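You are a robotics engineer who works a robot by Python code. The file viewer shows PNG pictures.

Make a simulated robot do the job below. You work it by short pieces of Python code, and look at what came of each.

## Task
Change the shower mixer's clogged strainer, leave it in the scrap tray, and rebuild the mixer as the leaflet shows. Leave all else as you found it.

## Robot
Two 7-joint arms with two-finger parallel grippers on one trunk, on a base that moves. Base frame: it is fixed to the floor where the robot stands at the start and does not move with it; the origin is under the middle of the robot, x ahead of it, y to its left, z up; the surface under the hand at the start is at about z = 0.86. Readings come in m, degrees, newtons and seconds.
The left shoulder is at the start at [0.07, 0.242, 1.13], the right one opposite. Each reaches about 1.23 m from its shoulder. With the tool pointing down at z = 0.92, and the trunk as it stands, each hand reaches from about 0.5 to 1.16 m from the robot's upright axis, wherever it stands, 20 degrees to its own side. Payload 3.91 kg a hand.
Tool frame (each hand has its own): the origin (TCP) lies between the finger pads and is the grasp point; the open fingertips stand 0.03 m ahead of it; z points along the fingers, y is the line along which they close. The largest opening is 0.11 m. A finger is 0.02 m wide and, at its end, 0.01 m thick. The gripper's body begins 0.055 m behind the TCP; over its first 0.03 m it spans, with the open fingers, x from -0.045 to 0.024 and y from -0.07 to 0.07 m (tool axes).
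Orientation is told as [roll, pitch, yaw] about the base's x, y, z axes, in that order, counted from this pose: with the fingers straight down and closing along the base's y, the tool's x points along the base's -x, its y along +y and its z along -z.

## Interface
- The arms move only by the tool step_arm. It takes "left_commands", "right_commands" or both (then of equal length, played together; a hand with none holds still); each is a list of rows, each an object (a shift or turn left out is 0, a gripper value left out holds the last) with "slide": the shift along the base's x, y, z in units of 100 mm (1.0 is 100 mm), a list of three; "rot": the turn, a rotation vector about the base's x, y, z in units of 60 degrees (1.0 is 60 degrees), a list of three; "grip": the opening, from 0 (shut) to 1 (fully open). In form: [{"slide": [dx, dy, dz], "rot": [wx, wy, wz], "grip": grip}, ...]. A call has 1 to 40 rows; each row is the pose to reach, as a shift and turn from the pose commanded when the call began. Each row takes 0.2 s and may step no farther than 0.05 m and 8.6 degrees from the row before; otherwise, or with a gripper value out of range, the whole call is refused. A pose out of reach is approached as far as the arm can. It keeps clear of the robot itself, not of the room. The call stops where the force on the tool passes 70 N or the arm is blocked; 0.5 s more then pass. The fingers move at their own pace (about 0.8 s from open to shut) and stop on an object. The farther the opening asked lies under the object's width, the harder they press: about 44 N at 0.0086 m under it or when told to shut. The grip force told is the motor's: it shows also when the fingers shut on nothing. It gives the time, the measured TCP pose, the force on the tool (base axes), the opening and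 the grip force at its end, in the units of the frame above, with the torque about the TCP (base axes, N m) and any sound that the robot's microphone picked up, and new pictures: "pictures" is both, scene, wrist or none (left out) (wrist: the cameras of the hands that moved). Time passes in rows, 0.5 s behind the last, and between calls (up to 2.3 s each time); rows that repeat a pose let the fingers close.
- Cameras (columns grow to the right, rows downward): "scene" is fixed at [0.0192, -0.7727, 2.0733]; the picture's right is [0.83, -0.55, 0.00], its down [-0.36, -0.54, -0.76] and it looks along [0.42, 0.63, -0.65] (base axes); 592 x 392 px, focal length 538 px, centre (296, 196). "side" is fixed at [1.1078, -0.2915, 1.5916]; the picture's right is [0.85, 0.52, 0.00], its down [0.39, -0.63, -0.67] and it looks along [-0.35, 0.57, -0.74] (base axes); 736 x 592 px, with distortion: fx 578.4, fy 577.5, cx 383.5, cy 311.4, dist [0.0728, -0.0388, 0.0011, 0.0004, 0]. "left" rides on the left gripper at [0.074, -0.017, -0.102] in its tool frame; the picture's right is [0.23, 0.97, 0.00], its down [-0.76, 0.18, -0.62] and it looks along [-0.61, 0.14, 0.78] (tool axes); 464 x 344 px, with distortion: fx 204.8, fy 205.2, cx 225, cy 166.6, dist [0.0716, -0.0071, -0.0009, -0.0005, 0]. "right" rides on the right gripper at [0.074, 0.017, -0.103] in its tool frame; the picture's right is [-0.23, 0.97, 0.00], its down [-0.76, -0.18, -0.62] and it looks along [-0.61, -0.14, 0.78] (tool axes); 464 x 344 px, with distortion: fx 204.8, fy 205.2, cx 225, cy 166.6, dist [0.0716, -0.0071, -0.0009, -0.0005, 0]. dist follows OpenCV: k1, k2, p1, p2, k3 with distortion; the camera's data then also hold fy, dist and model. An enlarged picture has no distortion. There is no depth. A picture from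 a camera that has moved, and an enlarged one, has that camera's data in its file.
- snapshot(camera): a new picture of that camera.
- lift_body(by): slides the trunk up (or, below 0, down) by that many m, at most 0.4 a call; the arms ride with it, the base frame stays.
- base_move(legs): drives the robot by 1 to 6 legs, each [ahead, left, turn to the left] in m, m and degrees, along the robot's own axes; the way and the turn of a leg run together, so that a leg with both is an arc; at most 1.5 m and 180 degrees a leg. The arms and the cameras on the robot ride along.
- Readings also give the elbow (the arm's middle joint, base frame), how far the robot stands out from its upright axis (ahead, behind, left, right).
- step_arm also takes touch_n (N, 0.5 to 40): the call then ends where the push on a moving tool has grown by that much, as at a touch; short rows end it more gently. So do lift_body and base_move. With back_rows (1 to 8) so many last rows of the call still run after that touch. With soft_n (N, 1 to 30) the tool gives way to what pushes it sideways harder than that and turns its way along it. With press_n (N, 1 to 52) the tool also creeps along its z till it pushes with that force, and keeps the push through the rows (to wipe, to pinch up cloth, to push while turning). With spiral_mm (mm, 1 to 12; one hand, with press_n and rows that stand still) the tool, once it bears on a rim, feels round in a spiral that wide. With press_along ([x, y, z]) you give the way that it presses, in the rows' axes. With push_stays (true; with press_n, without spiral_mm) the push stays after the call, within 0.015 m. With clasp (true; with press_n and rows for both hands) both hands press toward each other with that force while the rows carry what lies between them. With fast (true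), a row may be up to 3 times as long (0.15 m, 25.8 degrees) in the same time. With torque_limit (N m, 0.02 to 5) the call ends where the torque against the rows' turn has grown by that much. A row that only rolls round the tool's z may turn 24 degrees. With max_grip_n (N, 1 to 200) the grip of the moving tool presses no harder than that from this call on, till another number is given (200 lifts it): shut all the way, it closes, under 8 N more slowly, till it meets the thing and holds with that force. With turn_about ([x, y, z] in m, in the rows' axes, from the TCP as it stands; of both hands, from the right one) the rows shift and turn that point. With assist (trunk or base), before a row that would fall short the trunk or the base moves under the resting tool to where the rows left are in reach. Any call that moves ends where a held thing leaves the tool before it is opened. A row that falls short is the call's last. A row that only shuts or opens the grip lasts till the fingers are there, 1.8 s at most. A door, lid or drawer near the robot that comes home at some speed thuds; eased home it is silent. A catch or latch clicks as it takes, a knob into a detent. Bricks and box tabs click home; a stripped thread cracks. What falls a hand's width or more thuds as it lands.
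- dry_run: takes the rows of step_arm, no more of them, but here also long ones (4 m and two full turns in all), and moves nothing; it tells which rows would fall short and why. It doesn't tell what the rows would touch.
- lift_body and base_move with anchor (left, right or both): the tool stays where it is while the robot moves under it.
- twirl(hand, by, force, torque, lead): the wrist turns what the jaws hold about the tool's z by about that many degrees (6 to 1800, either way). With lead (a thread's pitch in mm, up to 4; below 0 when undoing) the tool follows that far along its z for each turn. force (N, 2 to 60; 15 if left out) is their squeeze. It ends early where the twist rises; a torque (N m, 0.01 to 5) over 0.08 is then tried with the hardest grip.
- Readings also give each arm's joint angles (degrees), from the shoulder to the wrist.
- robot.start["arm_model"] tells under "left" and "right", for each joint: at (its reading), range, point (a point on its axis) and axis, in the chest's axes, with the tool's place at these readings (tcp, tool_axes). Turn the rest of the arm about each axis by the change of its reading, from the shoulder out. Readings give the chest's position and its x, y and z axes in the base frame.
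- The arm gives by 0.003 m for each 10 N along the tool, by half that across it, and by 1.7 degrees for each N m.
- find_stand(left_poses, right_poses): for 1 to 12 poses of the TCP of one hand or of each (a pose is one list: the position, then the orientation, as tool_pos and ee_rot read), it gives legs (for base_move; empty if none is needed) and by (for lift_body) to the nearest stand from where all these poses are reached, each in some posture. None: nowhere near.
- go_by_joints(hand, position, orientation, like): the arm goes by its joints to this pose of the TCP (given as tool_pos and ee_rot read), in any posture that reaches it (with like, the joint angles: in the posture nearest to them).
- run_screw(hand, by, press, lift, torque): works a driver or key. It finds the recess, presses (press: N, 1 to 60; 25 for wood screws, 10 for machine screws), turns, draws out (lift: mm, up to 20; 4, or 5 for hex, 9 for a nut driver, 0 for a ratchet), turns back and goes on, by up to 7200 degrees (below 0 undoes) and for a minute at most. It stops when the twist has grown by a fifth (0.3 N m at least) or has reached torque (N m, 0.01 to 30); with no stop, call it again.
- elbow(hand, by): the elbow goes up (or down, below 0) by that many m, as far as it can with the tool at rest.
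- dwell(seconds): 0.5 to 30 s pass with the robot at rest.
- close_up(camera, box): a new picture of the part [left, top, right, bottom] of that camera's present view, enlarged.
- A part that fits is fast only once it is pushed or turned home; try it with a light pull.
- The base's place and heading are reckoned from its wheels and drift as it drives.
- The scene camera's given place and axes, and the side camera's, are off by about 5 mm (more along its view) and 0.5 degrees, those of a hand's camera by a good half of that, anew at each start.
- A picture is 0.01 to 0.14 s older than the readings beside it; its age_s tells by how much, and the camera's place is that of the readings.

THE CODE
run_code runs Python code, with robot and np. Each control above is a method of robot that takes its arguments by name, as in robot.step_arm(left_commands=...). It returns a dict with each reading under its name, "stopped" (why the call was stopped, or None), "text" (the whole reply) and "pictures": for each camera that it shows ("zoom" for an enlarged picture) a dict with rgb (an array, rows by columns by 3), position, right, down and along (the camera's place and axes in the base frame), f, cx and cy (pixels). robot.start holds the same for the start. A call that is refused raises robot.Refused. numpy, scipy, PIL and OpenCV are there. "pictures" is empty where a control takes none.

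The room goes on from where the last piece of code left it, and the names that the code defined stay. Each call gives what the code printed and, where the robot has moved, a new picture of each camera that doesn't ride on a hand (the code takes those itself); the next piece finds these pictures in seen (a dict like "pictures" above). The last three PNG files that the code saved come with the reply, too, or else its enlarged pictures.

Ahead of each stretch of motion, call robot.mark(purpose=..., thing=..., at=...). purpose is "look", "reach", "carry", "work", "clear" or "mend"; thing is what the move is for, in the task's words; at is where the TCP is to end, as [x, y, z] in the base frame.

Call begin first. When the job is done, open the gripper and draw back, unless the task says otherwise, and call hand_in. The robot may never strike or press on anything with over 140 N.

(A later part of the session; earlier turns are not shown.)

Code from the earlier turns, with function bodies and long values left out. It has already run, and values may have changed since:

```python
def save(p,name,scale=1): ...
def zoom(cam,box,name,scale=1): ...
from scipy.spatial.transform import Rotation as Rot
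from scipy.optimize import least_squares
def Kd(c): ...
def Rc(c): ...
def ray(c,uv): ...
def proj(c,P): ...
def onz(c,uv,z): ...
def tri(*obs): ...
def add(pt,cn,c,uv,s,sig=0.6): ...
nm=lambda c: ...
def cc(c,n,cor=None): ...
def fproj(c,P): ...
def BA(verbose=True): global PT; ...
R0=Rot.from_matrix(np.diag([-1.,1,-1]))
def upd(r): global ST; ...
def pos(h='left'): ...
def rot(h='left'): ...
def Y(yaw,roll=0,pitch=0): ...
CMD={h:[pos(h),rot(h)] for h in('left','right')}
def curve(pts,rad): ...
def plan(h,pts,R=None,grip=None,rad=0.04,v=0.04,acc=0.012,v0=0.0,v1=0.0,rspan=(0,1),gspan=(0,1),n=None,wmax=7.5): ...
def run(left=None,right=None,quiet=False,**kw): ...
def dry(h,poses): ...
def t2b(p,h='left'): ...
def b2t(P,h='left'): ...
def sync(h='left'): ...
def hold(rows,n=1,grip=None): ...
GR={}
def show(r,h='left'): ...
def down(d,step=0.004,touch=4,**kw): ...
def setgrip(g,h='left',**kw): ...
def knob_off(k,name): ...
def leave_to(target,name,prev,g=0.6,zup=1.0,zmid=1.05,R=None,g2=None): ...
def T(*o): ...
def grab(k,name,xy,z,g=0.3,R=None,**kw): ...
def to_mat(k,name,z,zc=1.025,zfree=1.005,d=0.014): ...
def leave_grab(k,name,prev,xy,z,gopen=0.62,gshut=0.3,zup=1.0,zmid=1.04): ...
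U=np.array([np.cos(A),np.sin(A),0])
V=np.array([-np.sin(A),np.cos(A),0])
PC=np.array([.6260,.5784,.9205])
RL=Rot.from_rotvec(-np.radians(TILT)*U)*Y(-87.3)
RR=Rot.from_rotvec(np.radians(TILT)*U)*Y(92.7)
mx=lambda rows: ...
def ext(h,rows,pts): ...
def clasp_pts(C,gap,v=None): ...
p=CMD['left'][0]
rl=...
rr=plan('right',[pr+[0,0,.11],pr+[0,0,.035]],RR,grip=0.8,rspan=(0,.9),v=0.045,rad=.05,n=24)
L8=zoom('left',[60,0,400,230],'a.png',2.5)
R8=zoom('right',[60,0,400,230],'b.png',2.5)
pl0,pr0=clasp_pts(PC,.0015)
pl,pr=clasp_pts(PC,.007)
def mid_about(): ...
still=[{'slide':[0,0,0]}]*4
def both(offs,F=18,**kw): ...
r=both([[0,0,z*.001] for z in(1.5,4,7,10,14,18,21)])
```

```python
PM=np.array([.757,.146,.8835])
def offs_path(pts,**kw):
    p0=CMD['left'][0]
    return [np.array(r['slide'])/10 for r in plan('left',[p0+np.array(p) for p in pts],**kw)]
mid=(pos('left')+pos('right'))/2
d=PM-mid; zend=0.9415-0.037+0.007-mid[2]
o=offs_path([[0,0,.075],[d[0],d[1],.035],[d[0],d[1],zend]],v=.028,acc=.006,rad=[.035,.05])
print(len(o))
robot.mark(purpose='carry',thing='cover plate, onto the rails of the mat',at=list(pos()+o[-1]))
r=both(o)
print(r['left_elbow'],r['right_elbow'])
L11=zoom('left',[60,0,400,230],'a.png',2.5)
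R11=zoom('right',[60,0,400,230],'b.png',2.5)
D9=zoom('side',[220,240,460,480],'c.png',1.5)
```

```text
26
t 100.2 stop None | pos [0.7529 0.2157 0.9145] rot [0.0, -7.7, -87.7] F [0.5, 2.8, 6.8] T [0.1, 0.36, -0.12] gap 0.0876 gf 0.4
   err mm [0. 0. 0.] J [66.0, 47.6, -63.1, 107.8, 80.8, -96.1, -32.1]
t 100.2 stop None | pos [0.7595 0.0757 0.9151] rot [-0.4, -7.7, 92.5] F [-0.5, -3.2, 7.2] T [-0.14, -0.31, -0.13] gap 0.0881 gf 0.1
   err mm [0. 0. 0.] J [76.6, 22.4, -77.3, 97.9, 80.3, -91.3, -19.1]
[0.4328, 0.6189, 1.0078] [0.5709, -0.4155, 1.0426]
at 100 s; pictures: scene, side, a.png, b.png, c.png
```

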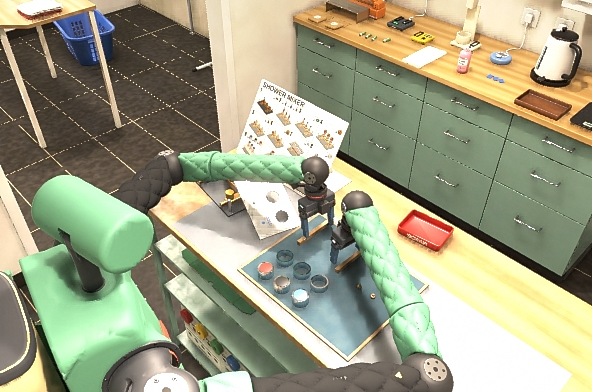

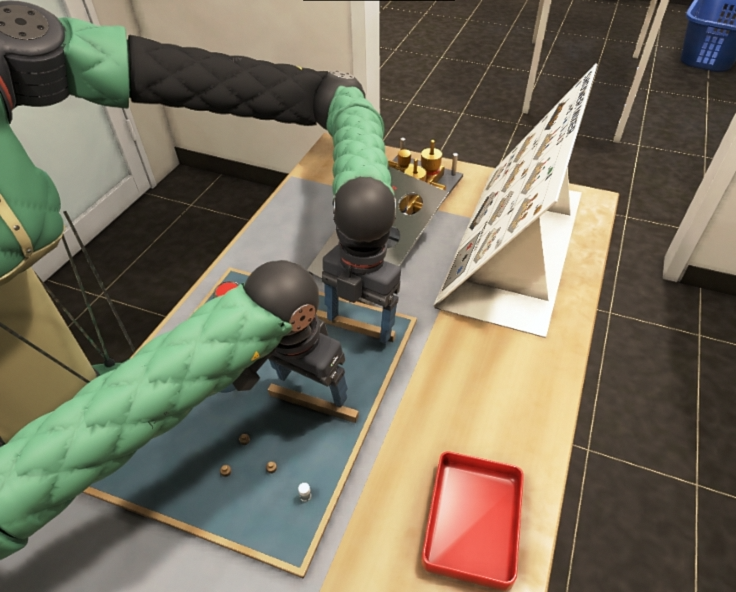

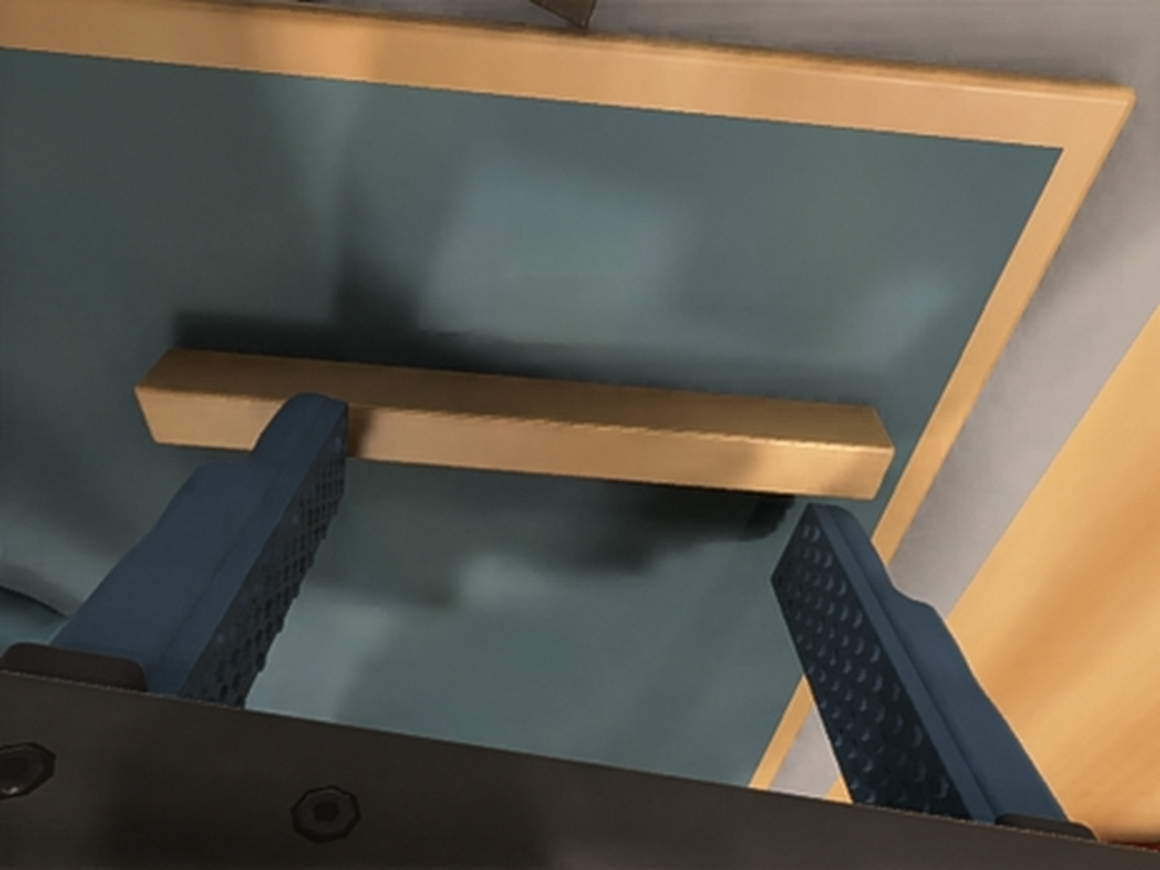

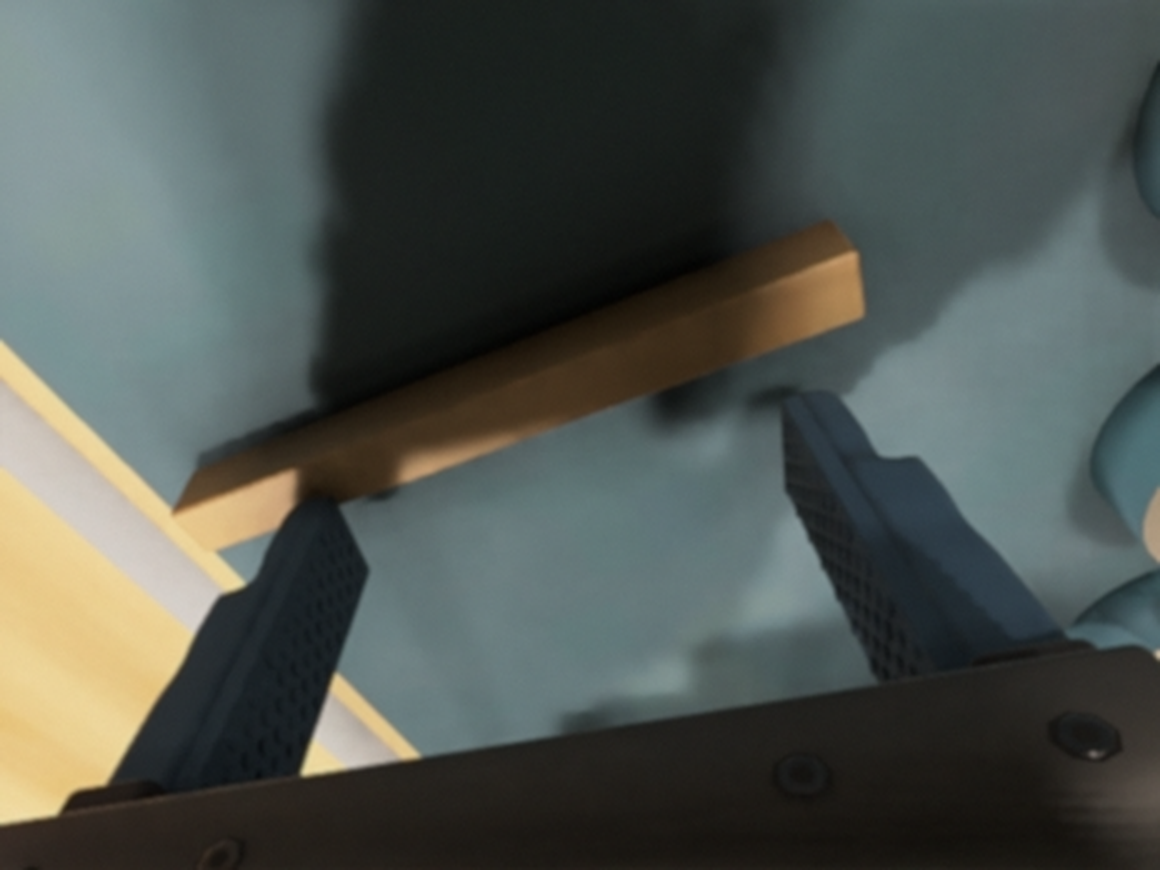

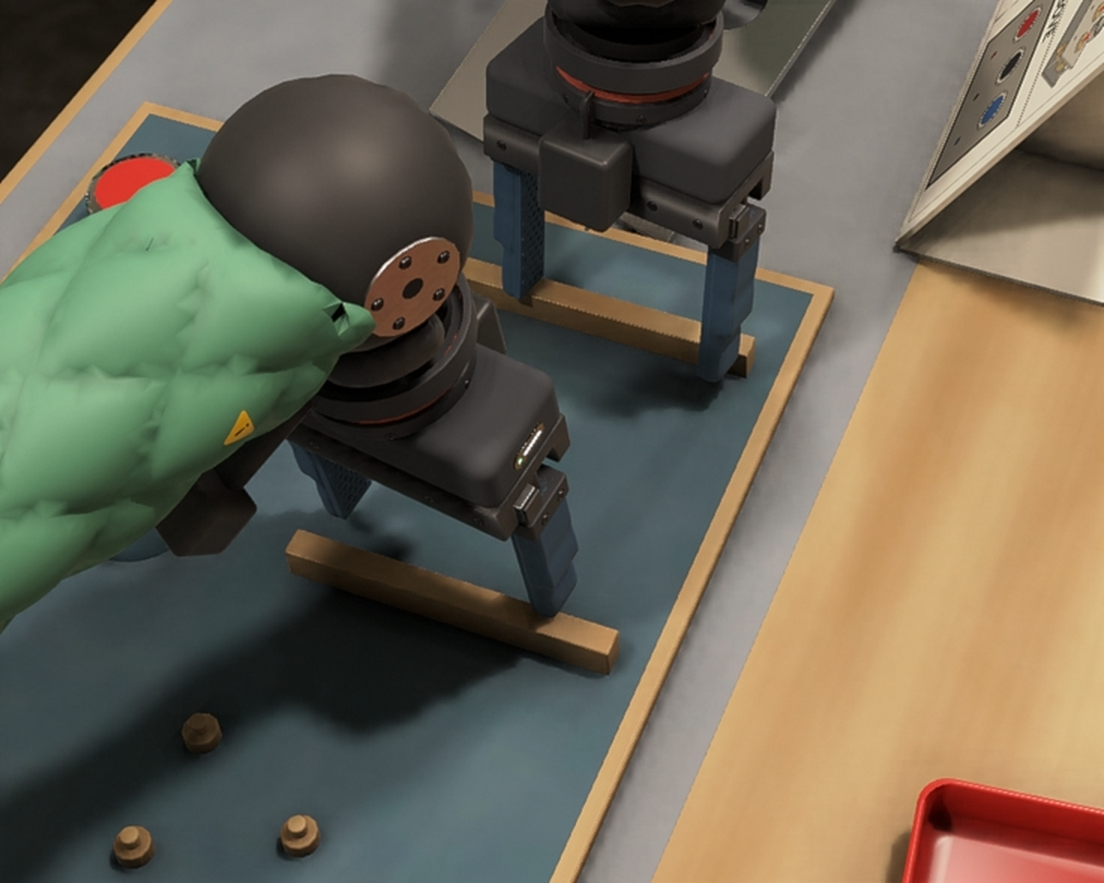

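```python
print(r['text'])
Sa=zoom('scene',[200,165,320,250],'a.png',2)
Da=zoom('side',[295,130,475,310],'b.png',1.5)
Lf=robot.snapshot(camera='left')['pictures']['left'];save(Lf,'c.png',2)
print(np.round(o,3))
```

```text
time_s: 100.2
left_tool_pos: [0.7529, 0.2157, 0.9145]
left_ee_rot: [0.0, -7.7, -87.7]
left_contact_force: [0.5, 2.8, 6.8]
left_ft_torque: [0.1, 0.36, -0.12]
left_finger_gap: 0.0876
left_finger_force: 0.4
left_joint angles: [66.0, 47.6, -63.1, 107.8, 80.8, -96.1, -32.1]
left_elbow: [0.4328, 0.6189, 1.0078]
right_tool_pos: [0.7595, 0.0757, 0.9151]
right_ee_rot: [-0.4, -7.7, 92.5]
right_contact_force: [-0.5, -3.2, 7.2]
right_ft_torque: [-0.14, -0.31, -0.13]
right_finger_gap: 0.0881
right_finger_force: 0.1
right_joint angles: [76.6, 22.4, -77.3, 97.9, 80.3, -91.3, -19.1]
right_elbow: [0.5709, -0.4155, 1.0426]
left joints allow a turn about the tool's z of: [140.0, -210.0]
right joints allow a turn about the tool's z of: [200.0, -150.0]
trunk travel left (down, up): [-0.596, 0.344]
robot x, y, heading: [-0.0017, -0.0012, 0.1]
stands out: [0.819, 0.27, 0.716, 0.495]
chest position: [0.0105, 0.0007, 1.1508]
chest axes: [[1.0, -0.0001, -0.0091], [0.0001, 1.0, -0.0017], [0.0091, 0.0017, 1.0]]
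[[ 0.     0.     0.004]
 [ 0.     0.     0.013]
 [ 0.     0.     0.028]
 [ 0.    -0.001  0.049]
 [ 0.004 -0.014  0.069]
 [ 0.012 -0.04   0.071]
 [ 0.02  -0.065  0.069]
 [ 0.028 -0.091  0.067]
 [ 0.035 -0.117  0.064]
 [ 0.043 -0.143  0.062]
 [ 0.051 -0.169  0.059]
 [ 0.059 -0.194  0.057]
 [ 0.067 -0.22   0.055]
 [ 0.075 -0.246  0.052]
 [ 0.082 -0.272  0.05 ]
 [ 0.09  -0.298  0.047]
 [ 0.098 -0.323  0.045]
 [ 0.106 -0.349  0.043]
 [ 0.114 -0.375  0.04 ]
 [ 0.121 -0.401  0.036]
 [ 0.128 -0.422  0.022]
 [ 0.131 -0.431 -0.002]
 [ 0.131 -0.432 -0.023]
 [ 0.131 -0.432 -0.038]
 [ 0.131 -0.432 -0.047]
 [ 0.131 -0.432 -0.051]]
at 100 s; pictures: a.png, b.png, c.png
```

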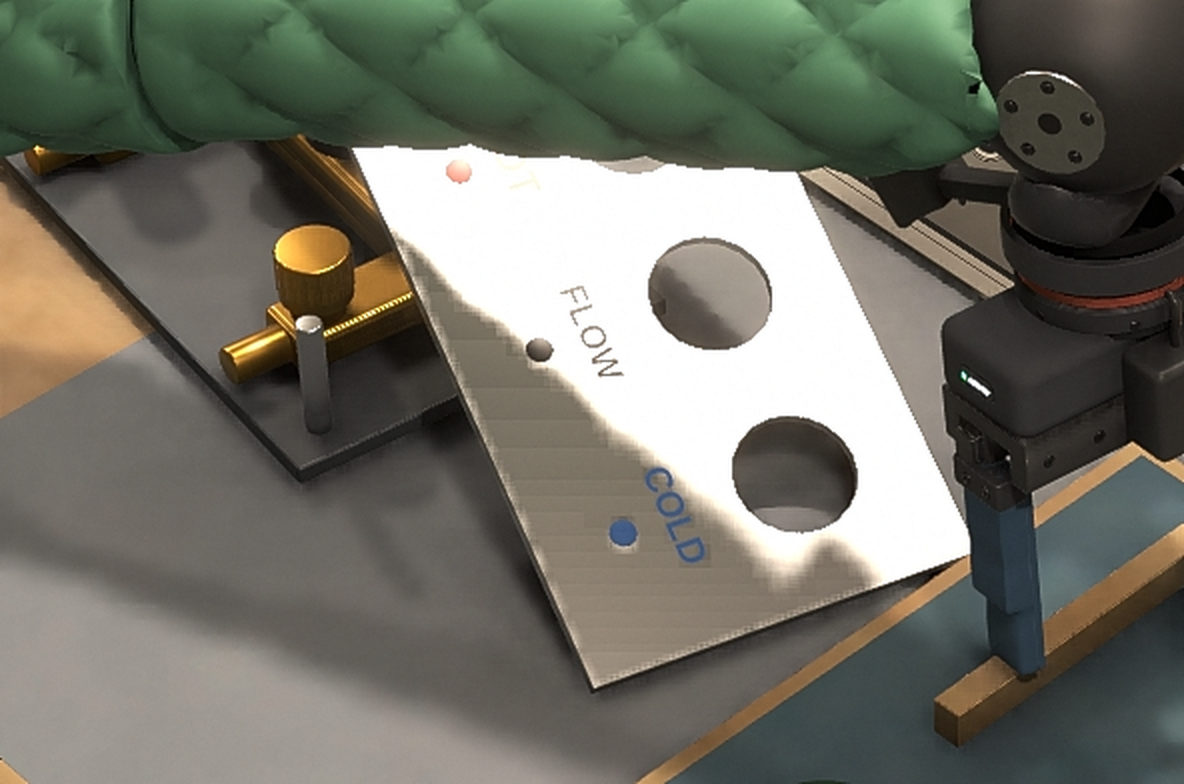

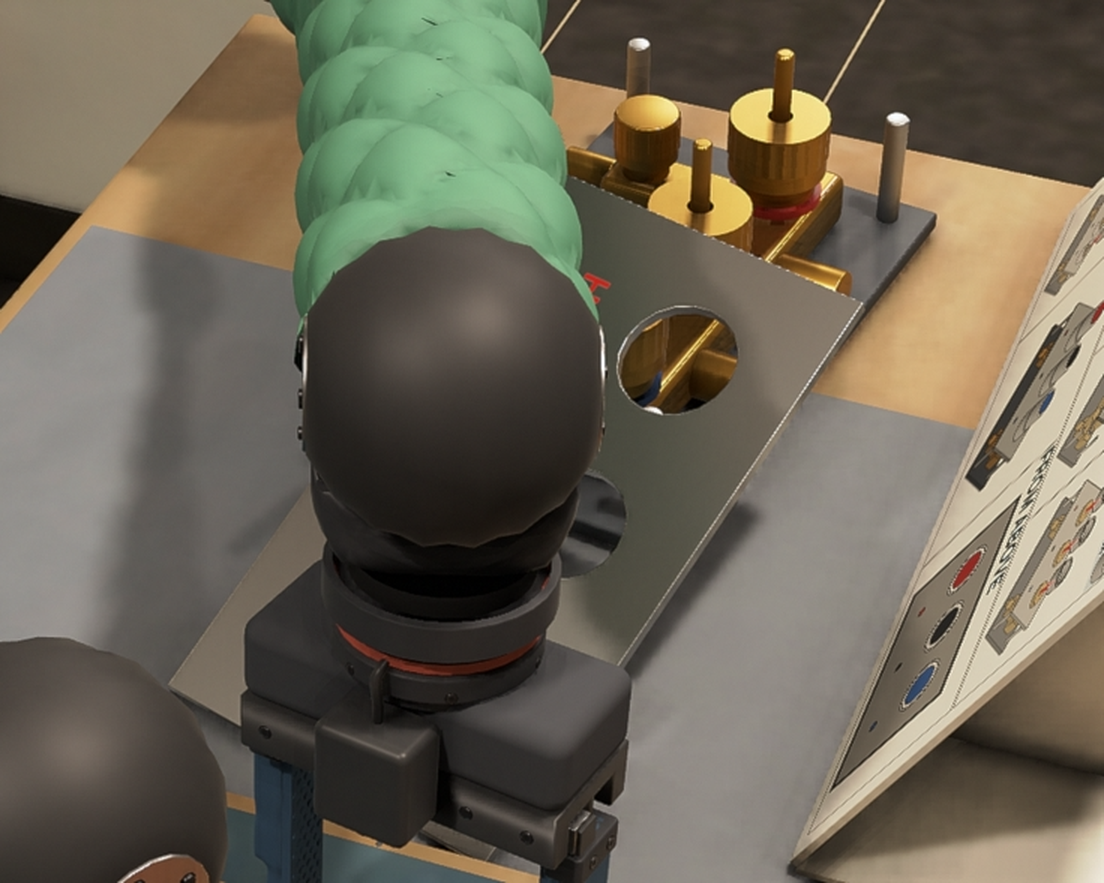

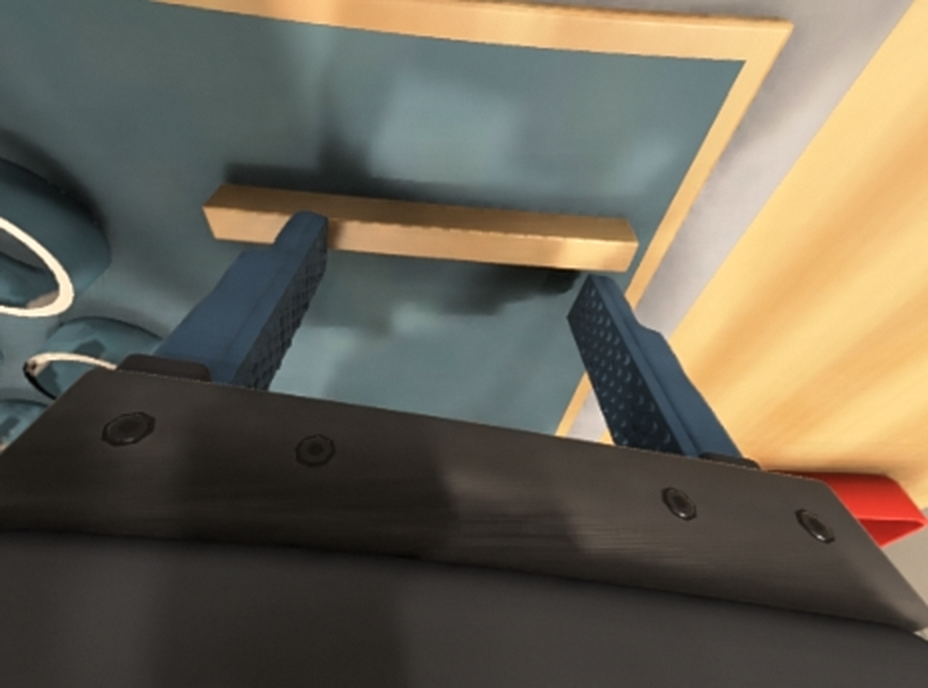

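```python
PMOD=dict(nr=(-.075,-.125,0),fr=(.075,-.125,0),nl=(-.075,.125,0),fl=(.075,.125,0),hb=(.025,-.075,0),hk=(.025,0,0),hr=(.025,.075,0),db=(-.042,-.075,0),dk=(-.042,0,0),dr=(-.042,.075,0))
def fitplate(ob,x0):
    def f(x):
        R=Rot.from_rotvec(x[3:]);return np.concatenate([(fproj(cc(c,n),x[:3]+R.apply(PMOD[k]))-np.array(uv)/s) for k,c,n,uv,s in ob])
    s=least_squares(f,x0,x_scale=1e-3);print('res',np.round(s.fun,1));return s.x[:3],Rot.from_rotvec(s.x[3:])
obp=[('nr',Sa,'scene',(594,687),2),('dr',Sa,'scene',(458,171),2),('dk',Sa,'scene',(539,349),2),('db',Sa,'scene',(623,532),2),('hk',Sa,'scene',(710,293),2),('hb',Sa,'scene',(795,474),2),('nr',Da,'side',(170,685),1.5),('fl',Da,'side',(862,301),1.5),('hr',Da,'side',(678,360),1.5)]
Pp,Rp=fitplate(obp,[.67,.4,.91,.4,0,0])
print(Pp,Rp.as_euler('xyz',degrees=True));print(Rp.as_matrix())
for k in PMOD: print(k,Pp+Rp.apply(PMOD[k]))
for n,P in dict(stem=(.6546,.5046,.9603),post=(.6260+.063*U[0]-.113*V[0],.5784+.063*U[1]-.113*V[1],.9195)).items(): print(n,Rp.inv().apply(np.array(P)-Pp))
print('mixer check',fproj(cc(Da,'side'),np.array([.6475,.6549,.9599]))*1.5,fproj(cc(Da,'side'),np.array([.651,.5794,.9602]))*1.5,fproj(cc(Sa,'scene'),PT['b_nr'])*2)
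```

```text
res [ 0.2  1.1 -0.5 -0.1  0.   0.2  0.2  0.4 -0.4 -0.  -0.1 -0.4 -1.5  0.7  1.9 -0.   0.4 -1. ]
[0.6735 0.4003 0.917 ] [26.0301  0.5045 -5.5136]
[[ 0.9953  0.0902 -0.0343]
 [-0.0961  0.894  -0.4376]
 [-0.0088  0.4388  0.8985]]
nr [0.5876 0.2958 0.8628]
fr [0.7369 0.2814 0.8615]
nl [0.6102 0.5193 0.9725]
fl [0.7595 0.5049 0.9712]
hb [0.6917 0.3309 0.8839]
hk [0.6984 0.3979 0.9168]
hr [0.7052 0.465  0.9497]
db [0.625  0.3373 0.8845]
dk [0.6317 0.4044 0.9174]
dr [0.6385 0.4714 0.9503]
stem [-0.0293  0.1105 -0.0061]
post [ 0.014   0.0639 -0.0283]
mixer check [785.3121  53.3605] [703.0033 142.6272] [300.2301 470.3146]
at 100 s; pictures: none, as the robot has not moved
```

```python
n_=Rp.apply([0,0,1.])
Gp=Pp+Rp.apply([-.0353,0,.016])
RgL=Rp*Y(-90);RgR=Rp*Y(90)
print(Gp,RgL.as_euler('xyz',degrees=True),RgR.as_euler('xyz',degrees=True))
sync('left');sync('right')
pL=pos('left');pR=pos('right')
def dry2(L,R):
    a={}
    for h,poses in(('left',L),('right',R)):
        p0,Rs=CMD[h]
        a[h+'_commands']=[{'slide':list((np.array(p)-p0)*10),'rot':list(np.degrees((Q*Rs.inv()).as_rotvec())/60)} for p,Q in poses]
    print(robot.dry_run(**a)['text'])
park=np.array([.63,-.36,1.05])
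dry2([(pL+[0,0,.08],rot('left')),(Gp+n_*.07,RgL),(Gp,RgL),(Gp+[0,0,.1],RgL),([.72,.15,1.0],Y(-78.7)),([.72,.138,.902],Y(-78.7))],
     [(pR+[0,0,.08],rot('right'))]+[(park,Y(92.7))]*5)
```

```text
[0.6379 0.3967 0.9317] [ -0.5615  26.029  -95.76  ] [  0.5615 -26.029   84.24  ]
every row is in reach
at 100 s; pictures: scene, side
```

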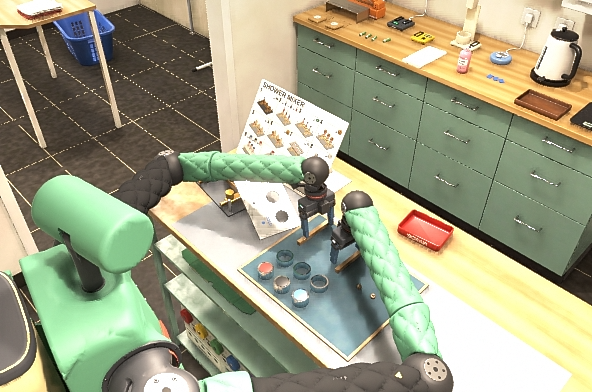

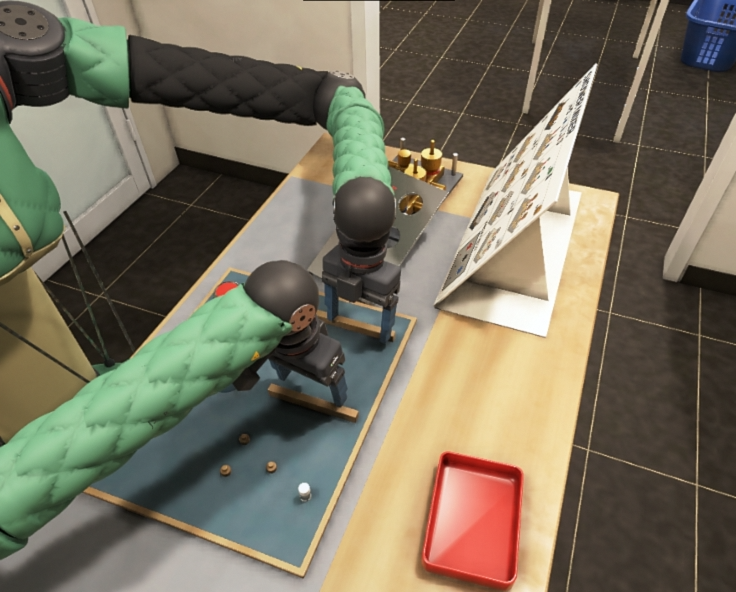

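```python
pre=Gp+n_*.045
robot.mark(purpose='mend',thing='cover plate that slipped; go to grip it through its FLOW hole',at=list(pre))
rl=plan('left',[pL+[0,0,.1],Gp+n_*.095,pre],RgL,grip=0.89,rspan=(.25,.85),gspan=(.3,.8),v=.03,acc=.008,rad=[.05,.04],n=16)
rr=plan('right',[pR+[0,0,.11],[.63,-.36,1.05]],Y(92.7),rspan=(.25,.9),v=.045,rad=.06,n=16)
r=run(left=rl,right=rr)
print(r['left_elbow'])
L12=zoom('left',[60,0,400,230],'a.png',2.5)
for k in('hk','dk','hr','hb','dr','db'): print(k,fproj(cc(L12,'left'),Pp+Rp.apply(PMOD[k]))*2.5)
Db=zoom('side',[295,130,475,310],'b.png',1.5)
```

```text
t 104.8 stop None | pos [0.6361 0.3749 0.9692] rot [-0.1, 25.7, -95.3] F [-0.3, -0.1, 0.2] T [-0.01, 0.02, -0.02] gap 0.0976 gf 0.1
   err mm [-0.2138 -2.1369 -2.9264] J [97.5, 63.4, -99.5, 124.3, 76.1, -106.8, -36.3]
t 104.8 stop None | pos [ 0.6303 -0.3612  1.0471] rot [0.5, -0.2, 93.0] F [0.5, 0.8, -0.2] T [-0.04, 0.0, 0.0] gap 0.0881 gf 0.0
   err mm [ 0.3 -1.2 -2.9] J [79.6, 67.6, -66.9, 121.8, 93.9, -103.5, -39.2]
[0.3461, 0.7082, 1.1815]
hk [823.6219 481.6179]
dk [546.5971 418.1531]
hr [1019.9064  108.879 ]
hb [709.5616 698.2152]
dr [651.174  -10.8709]
db [487.9042 658.9393]
at 105 s; pictures: scene, side, a.png, b.png
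```

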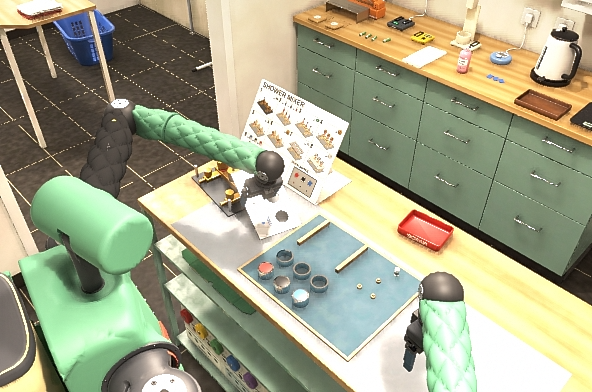

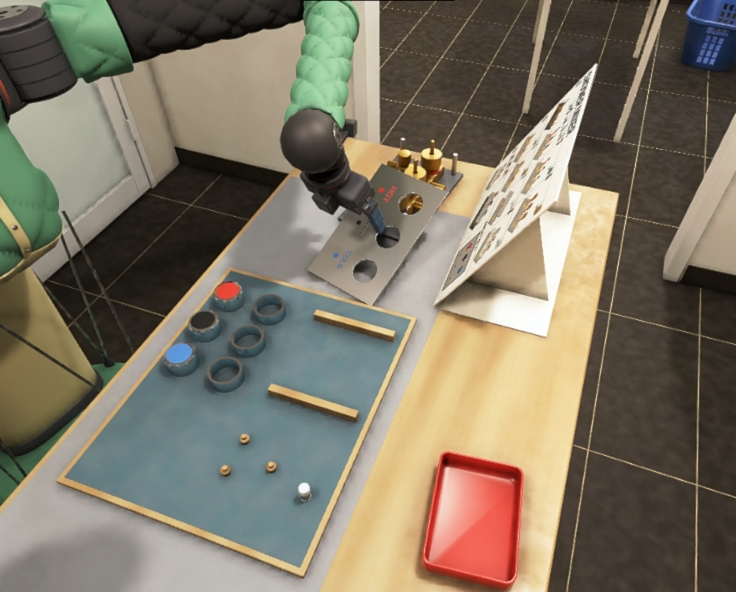

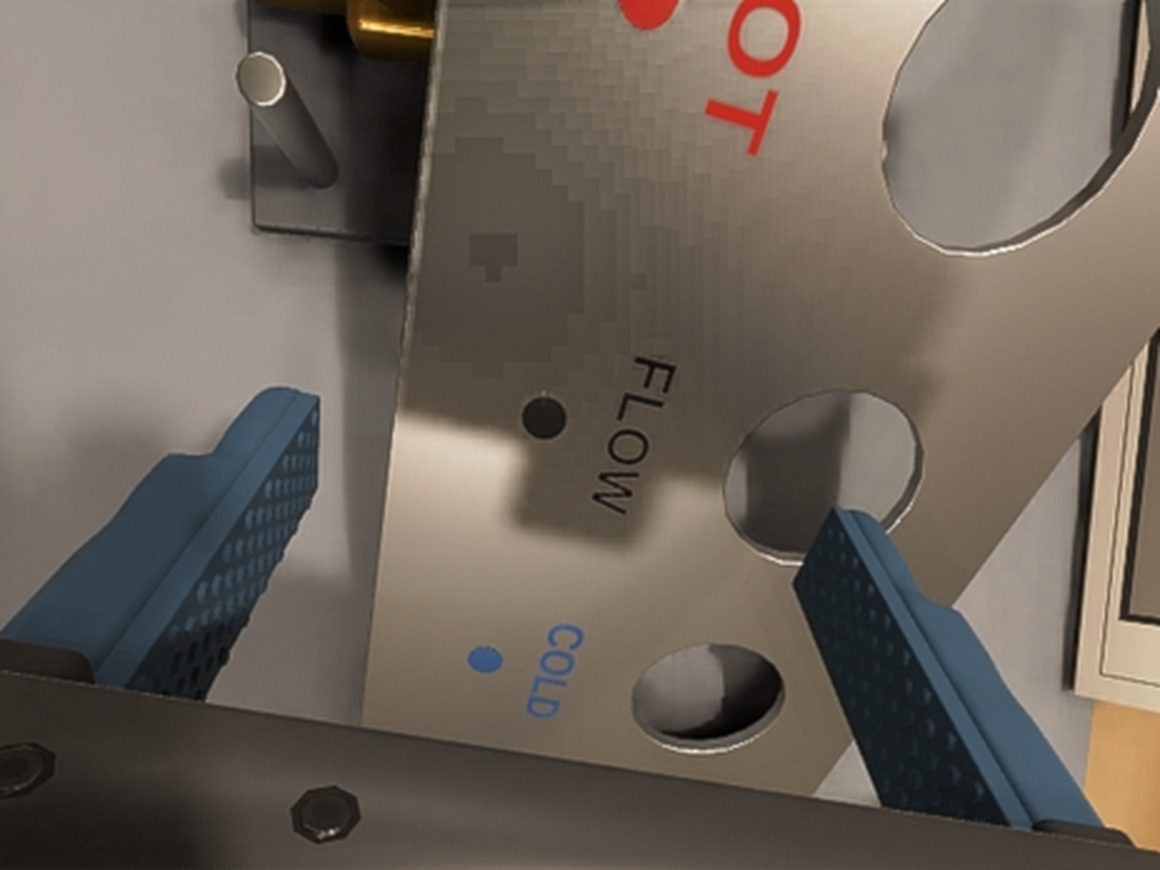

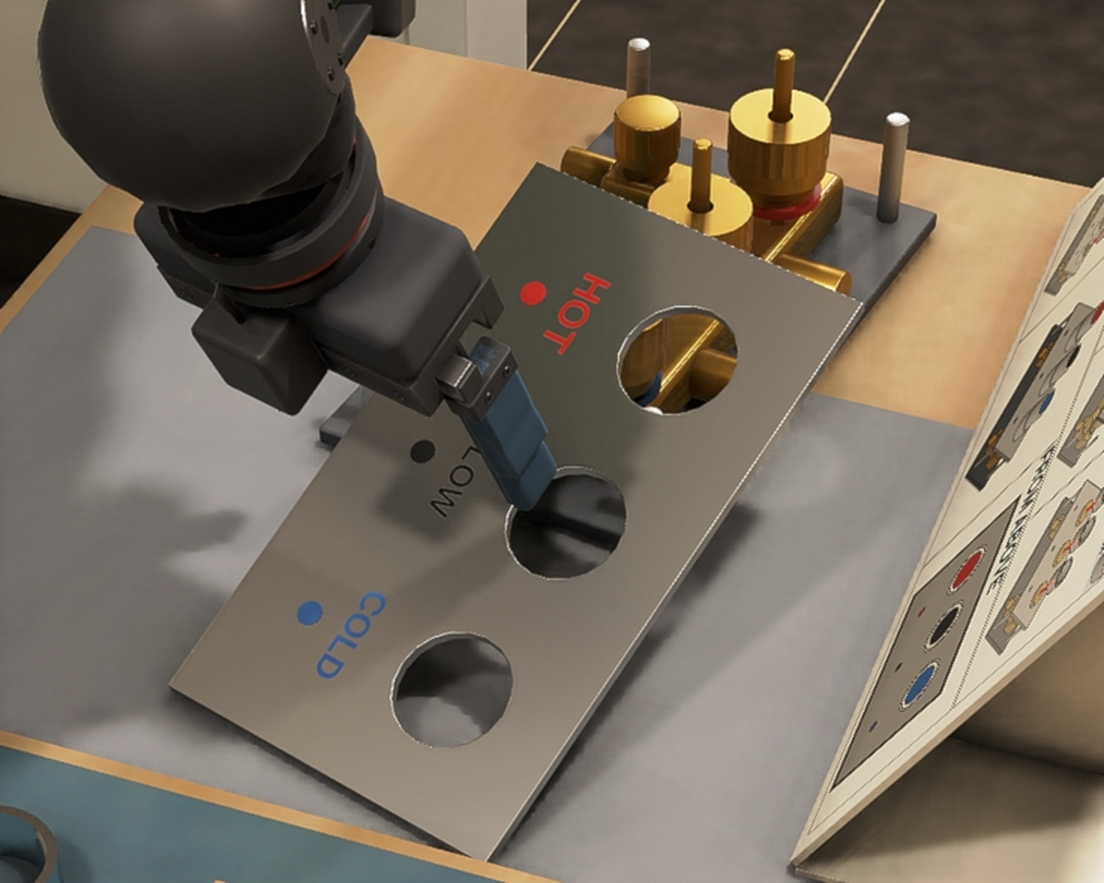

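```python
CMD['left'][0]=CMD['left'][0]+[0,-.0015,-.0029];CMD['right'][0]=CMD['right'][0]+[0,-.001,-.0029]
Gp=Pp+Rp.apply([-.0353,0,.015])
robot.mark(purpose='mend',thing='cover plate, grip it between its FLOW hole and near edge',at=list(Gp))
r=run(left=plan('left',[Gp+n_*.025,Gp],RgL,v=.012,acc=.006,rad=.008),touch_n=4)
if not r['stopped']:
    r=setgrip(0.55)
L13=zoom('left',[60,0,400,230],'a.png',2.5)
Dc=zoom('side',[295,130,475,310],'b.png',1.5)
```

```text
t 107.2 stop None | pos [0.6367 0.3986 0.9319] rot [-0.1, 25.7, -95.3] F [0.3, -0.3, -0.5] T [0.01, 0.02, 0.04] gap 0.0976 gf 0.0
   err mm [-1.1912  1.4348  1.1059] J [94.6, 65.2, -100.7, 123.5, 72.2, -103.9, -38.0]
t 107.8 stop None | pos [0.6369 0.3991 0.9316] rot [-0.5, 25.7, -95.3] F [-0.6, -0.8, -0.5] T [0.08, 0.06, 0.05] gap 0.0774 gf 43.8
   err mm [-0.9912  1.9348  0.8059] J [94.6, 65.2, -100.7, 123.4, 72.3, -104.0, -38.0]
at 108 s; pictures: scene, side, a.png, b.png
```

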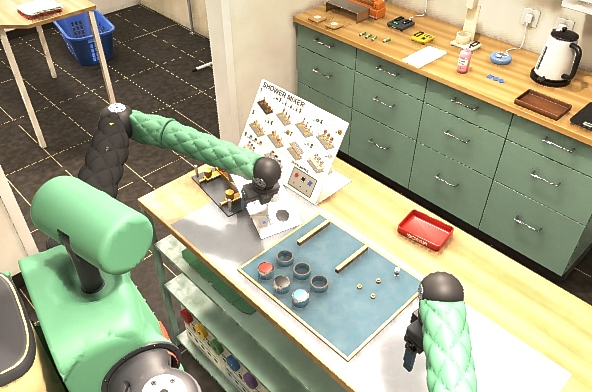

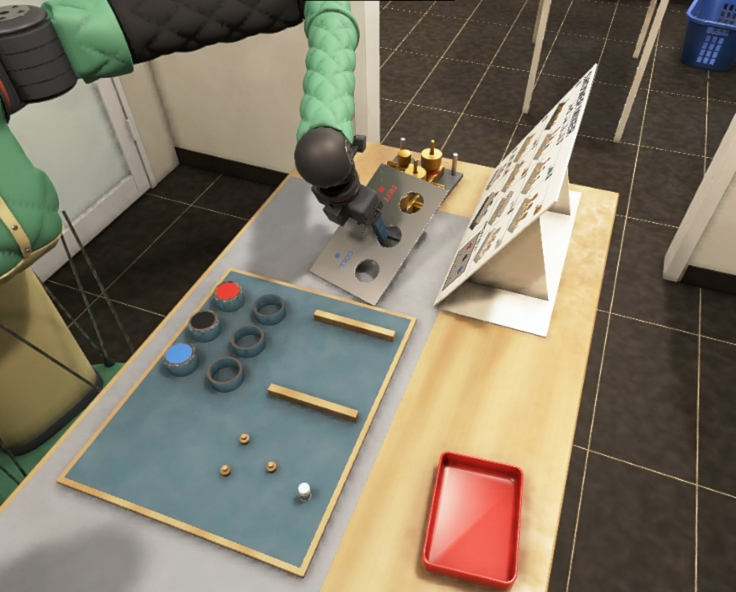

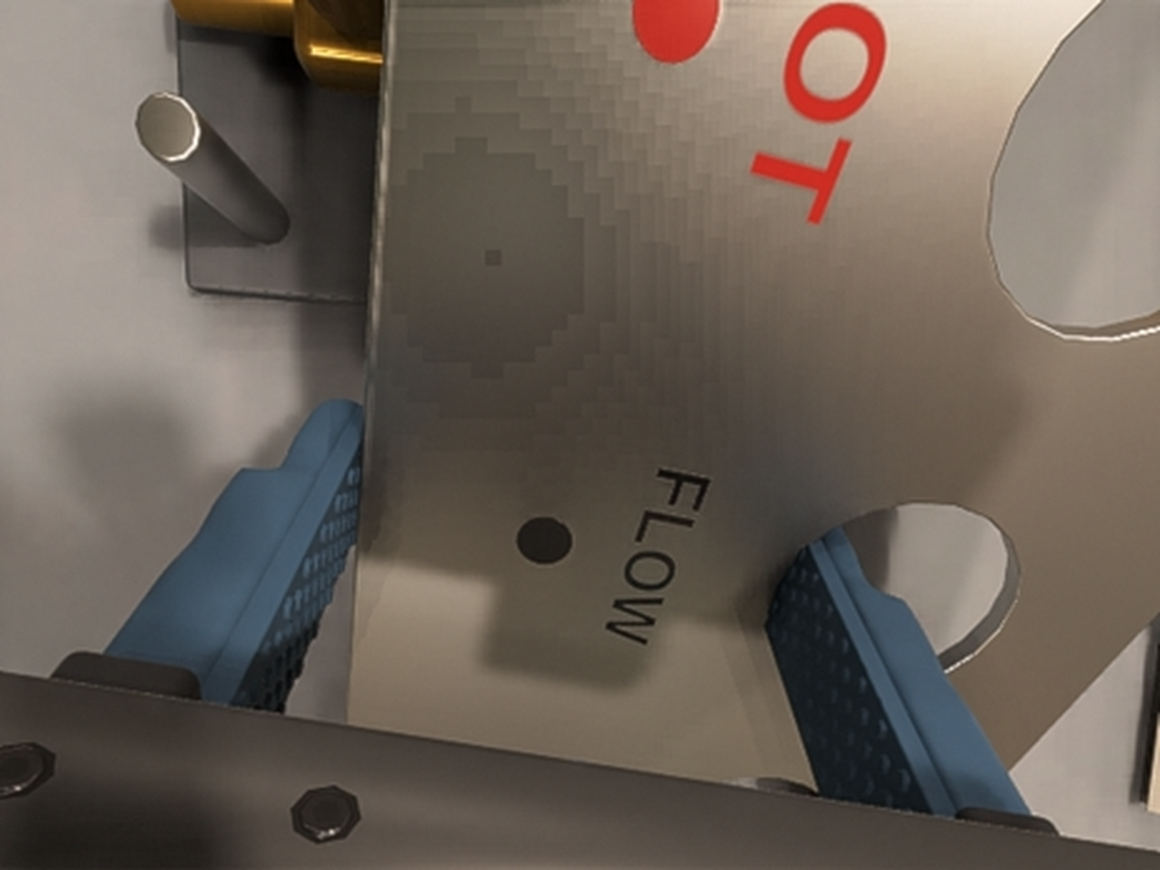

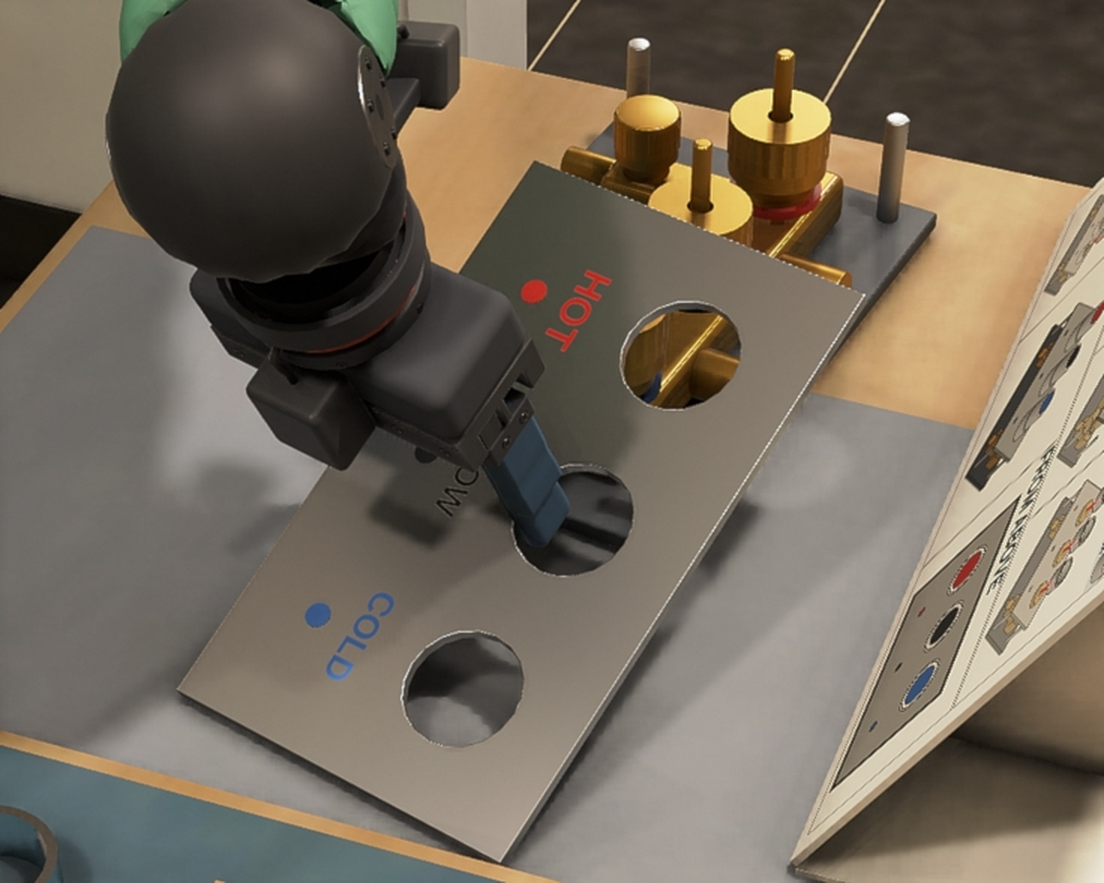

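```python
p=CMD['left'][0]
robot.mark(purpose='mend',thing='cover plate, lift it off the mixer',at=list(p+[0,-.008,.03]))
r=run(left=plan('left',[p+[0,-.008,.03]],v=.008,acc=.004))
L14=zoom('left',[60,0,400,230],'a.png',2.5)
Dd=zoom('side',[295,130,475,310],'b.png',1.5)
Sd=zoom('scene',[200,165,320,250],'c.png',2)
```

```text
t 109.3 stop None | pos [0.6378 0.3902 0.9611] rot [-0.3, 25.7, -95.3] F [0.5, 0.3, -1.7] T [-0.01, 0.07, 0.01] gap 0.0773 gf 44.0
   err mm [-0.0912  1.0348  0.3059] J [96.1, 64.7, -98.9, 123.8, 74.7, -106.4, -38.0]
at 109 s; pictures: scene, side, a.png, b.png, c.png
```

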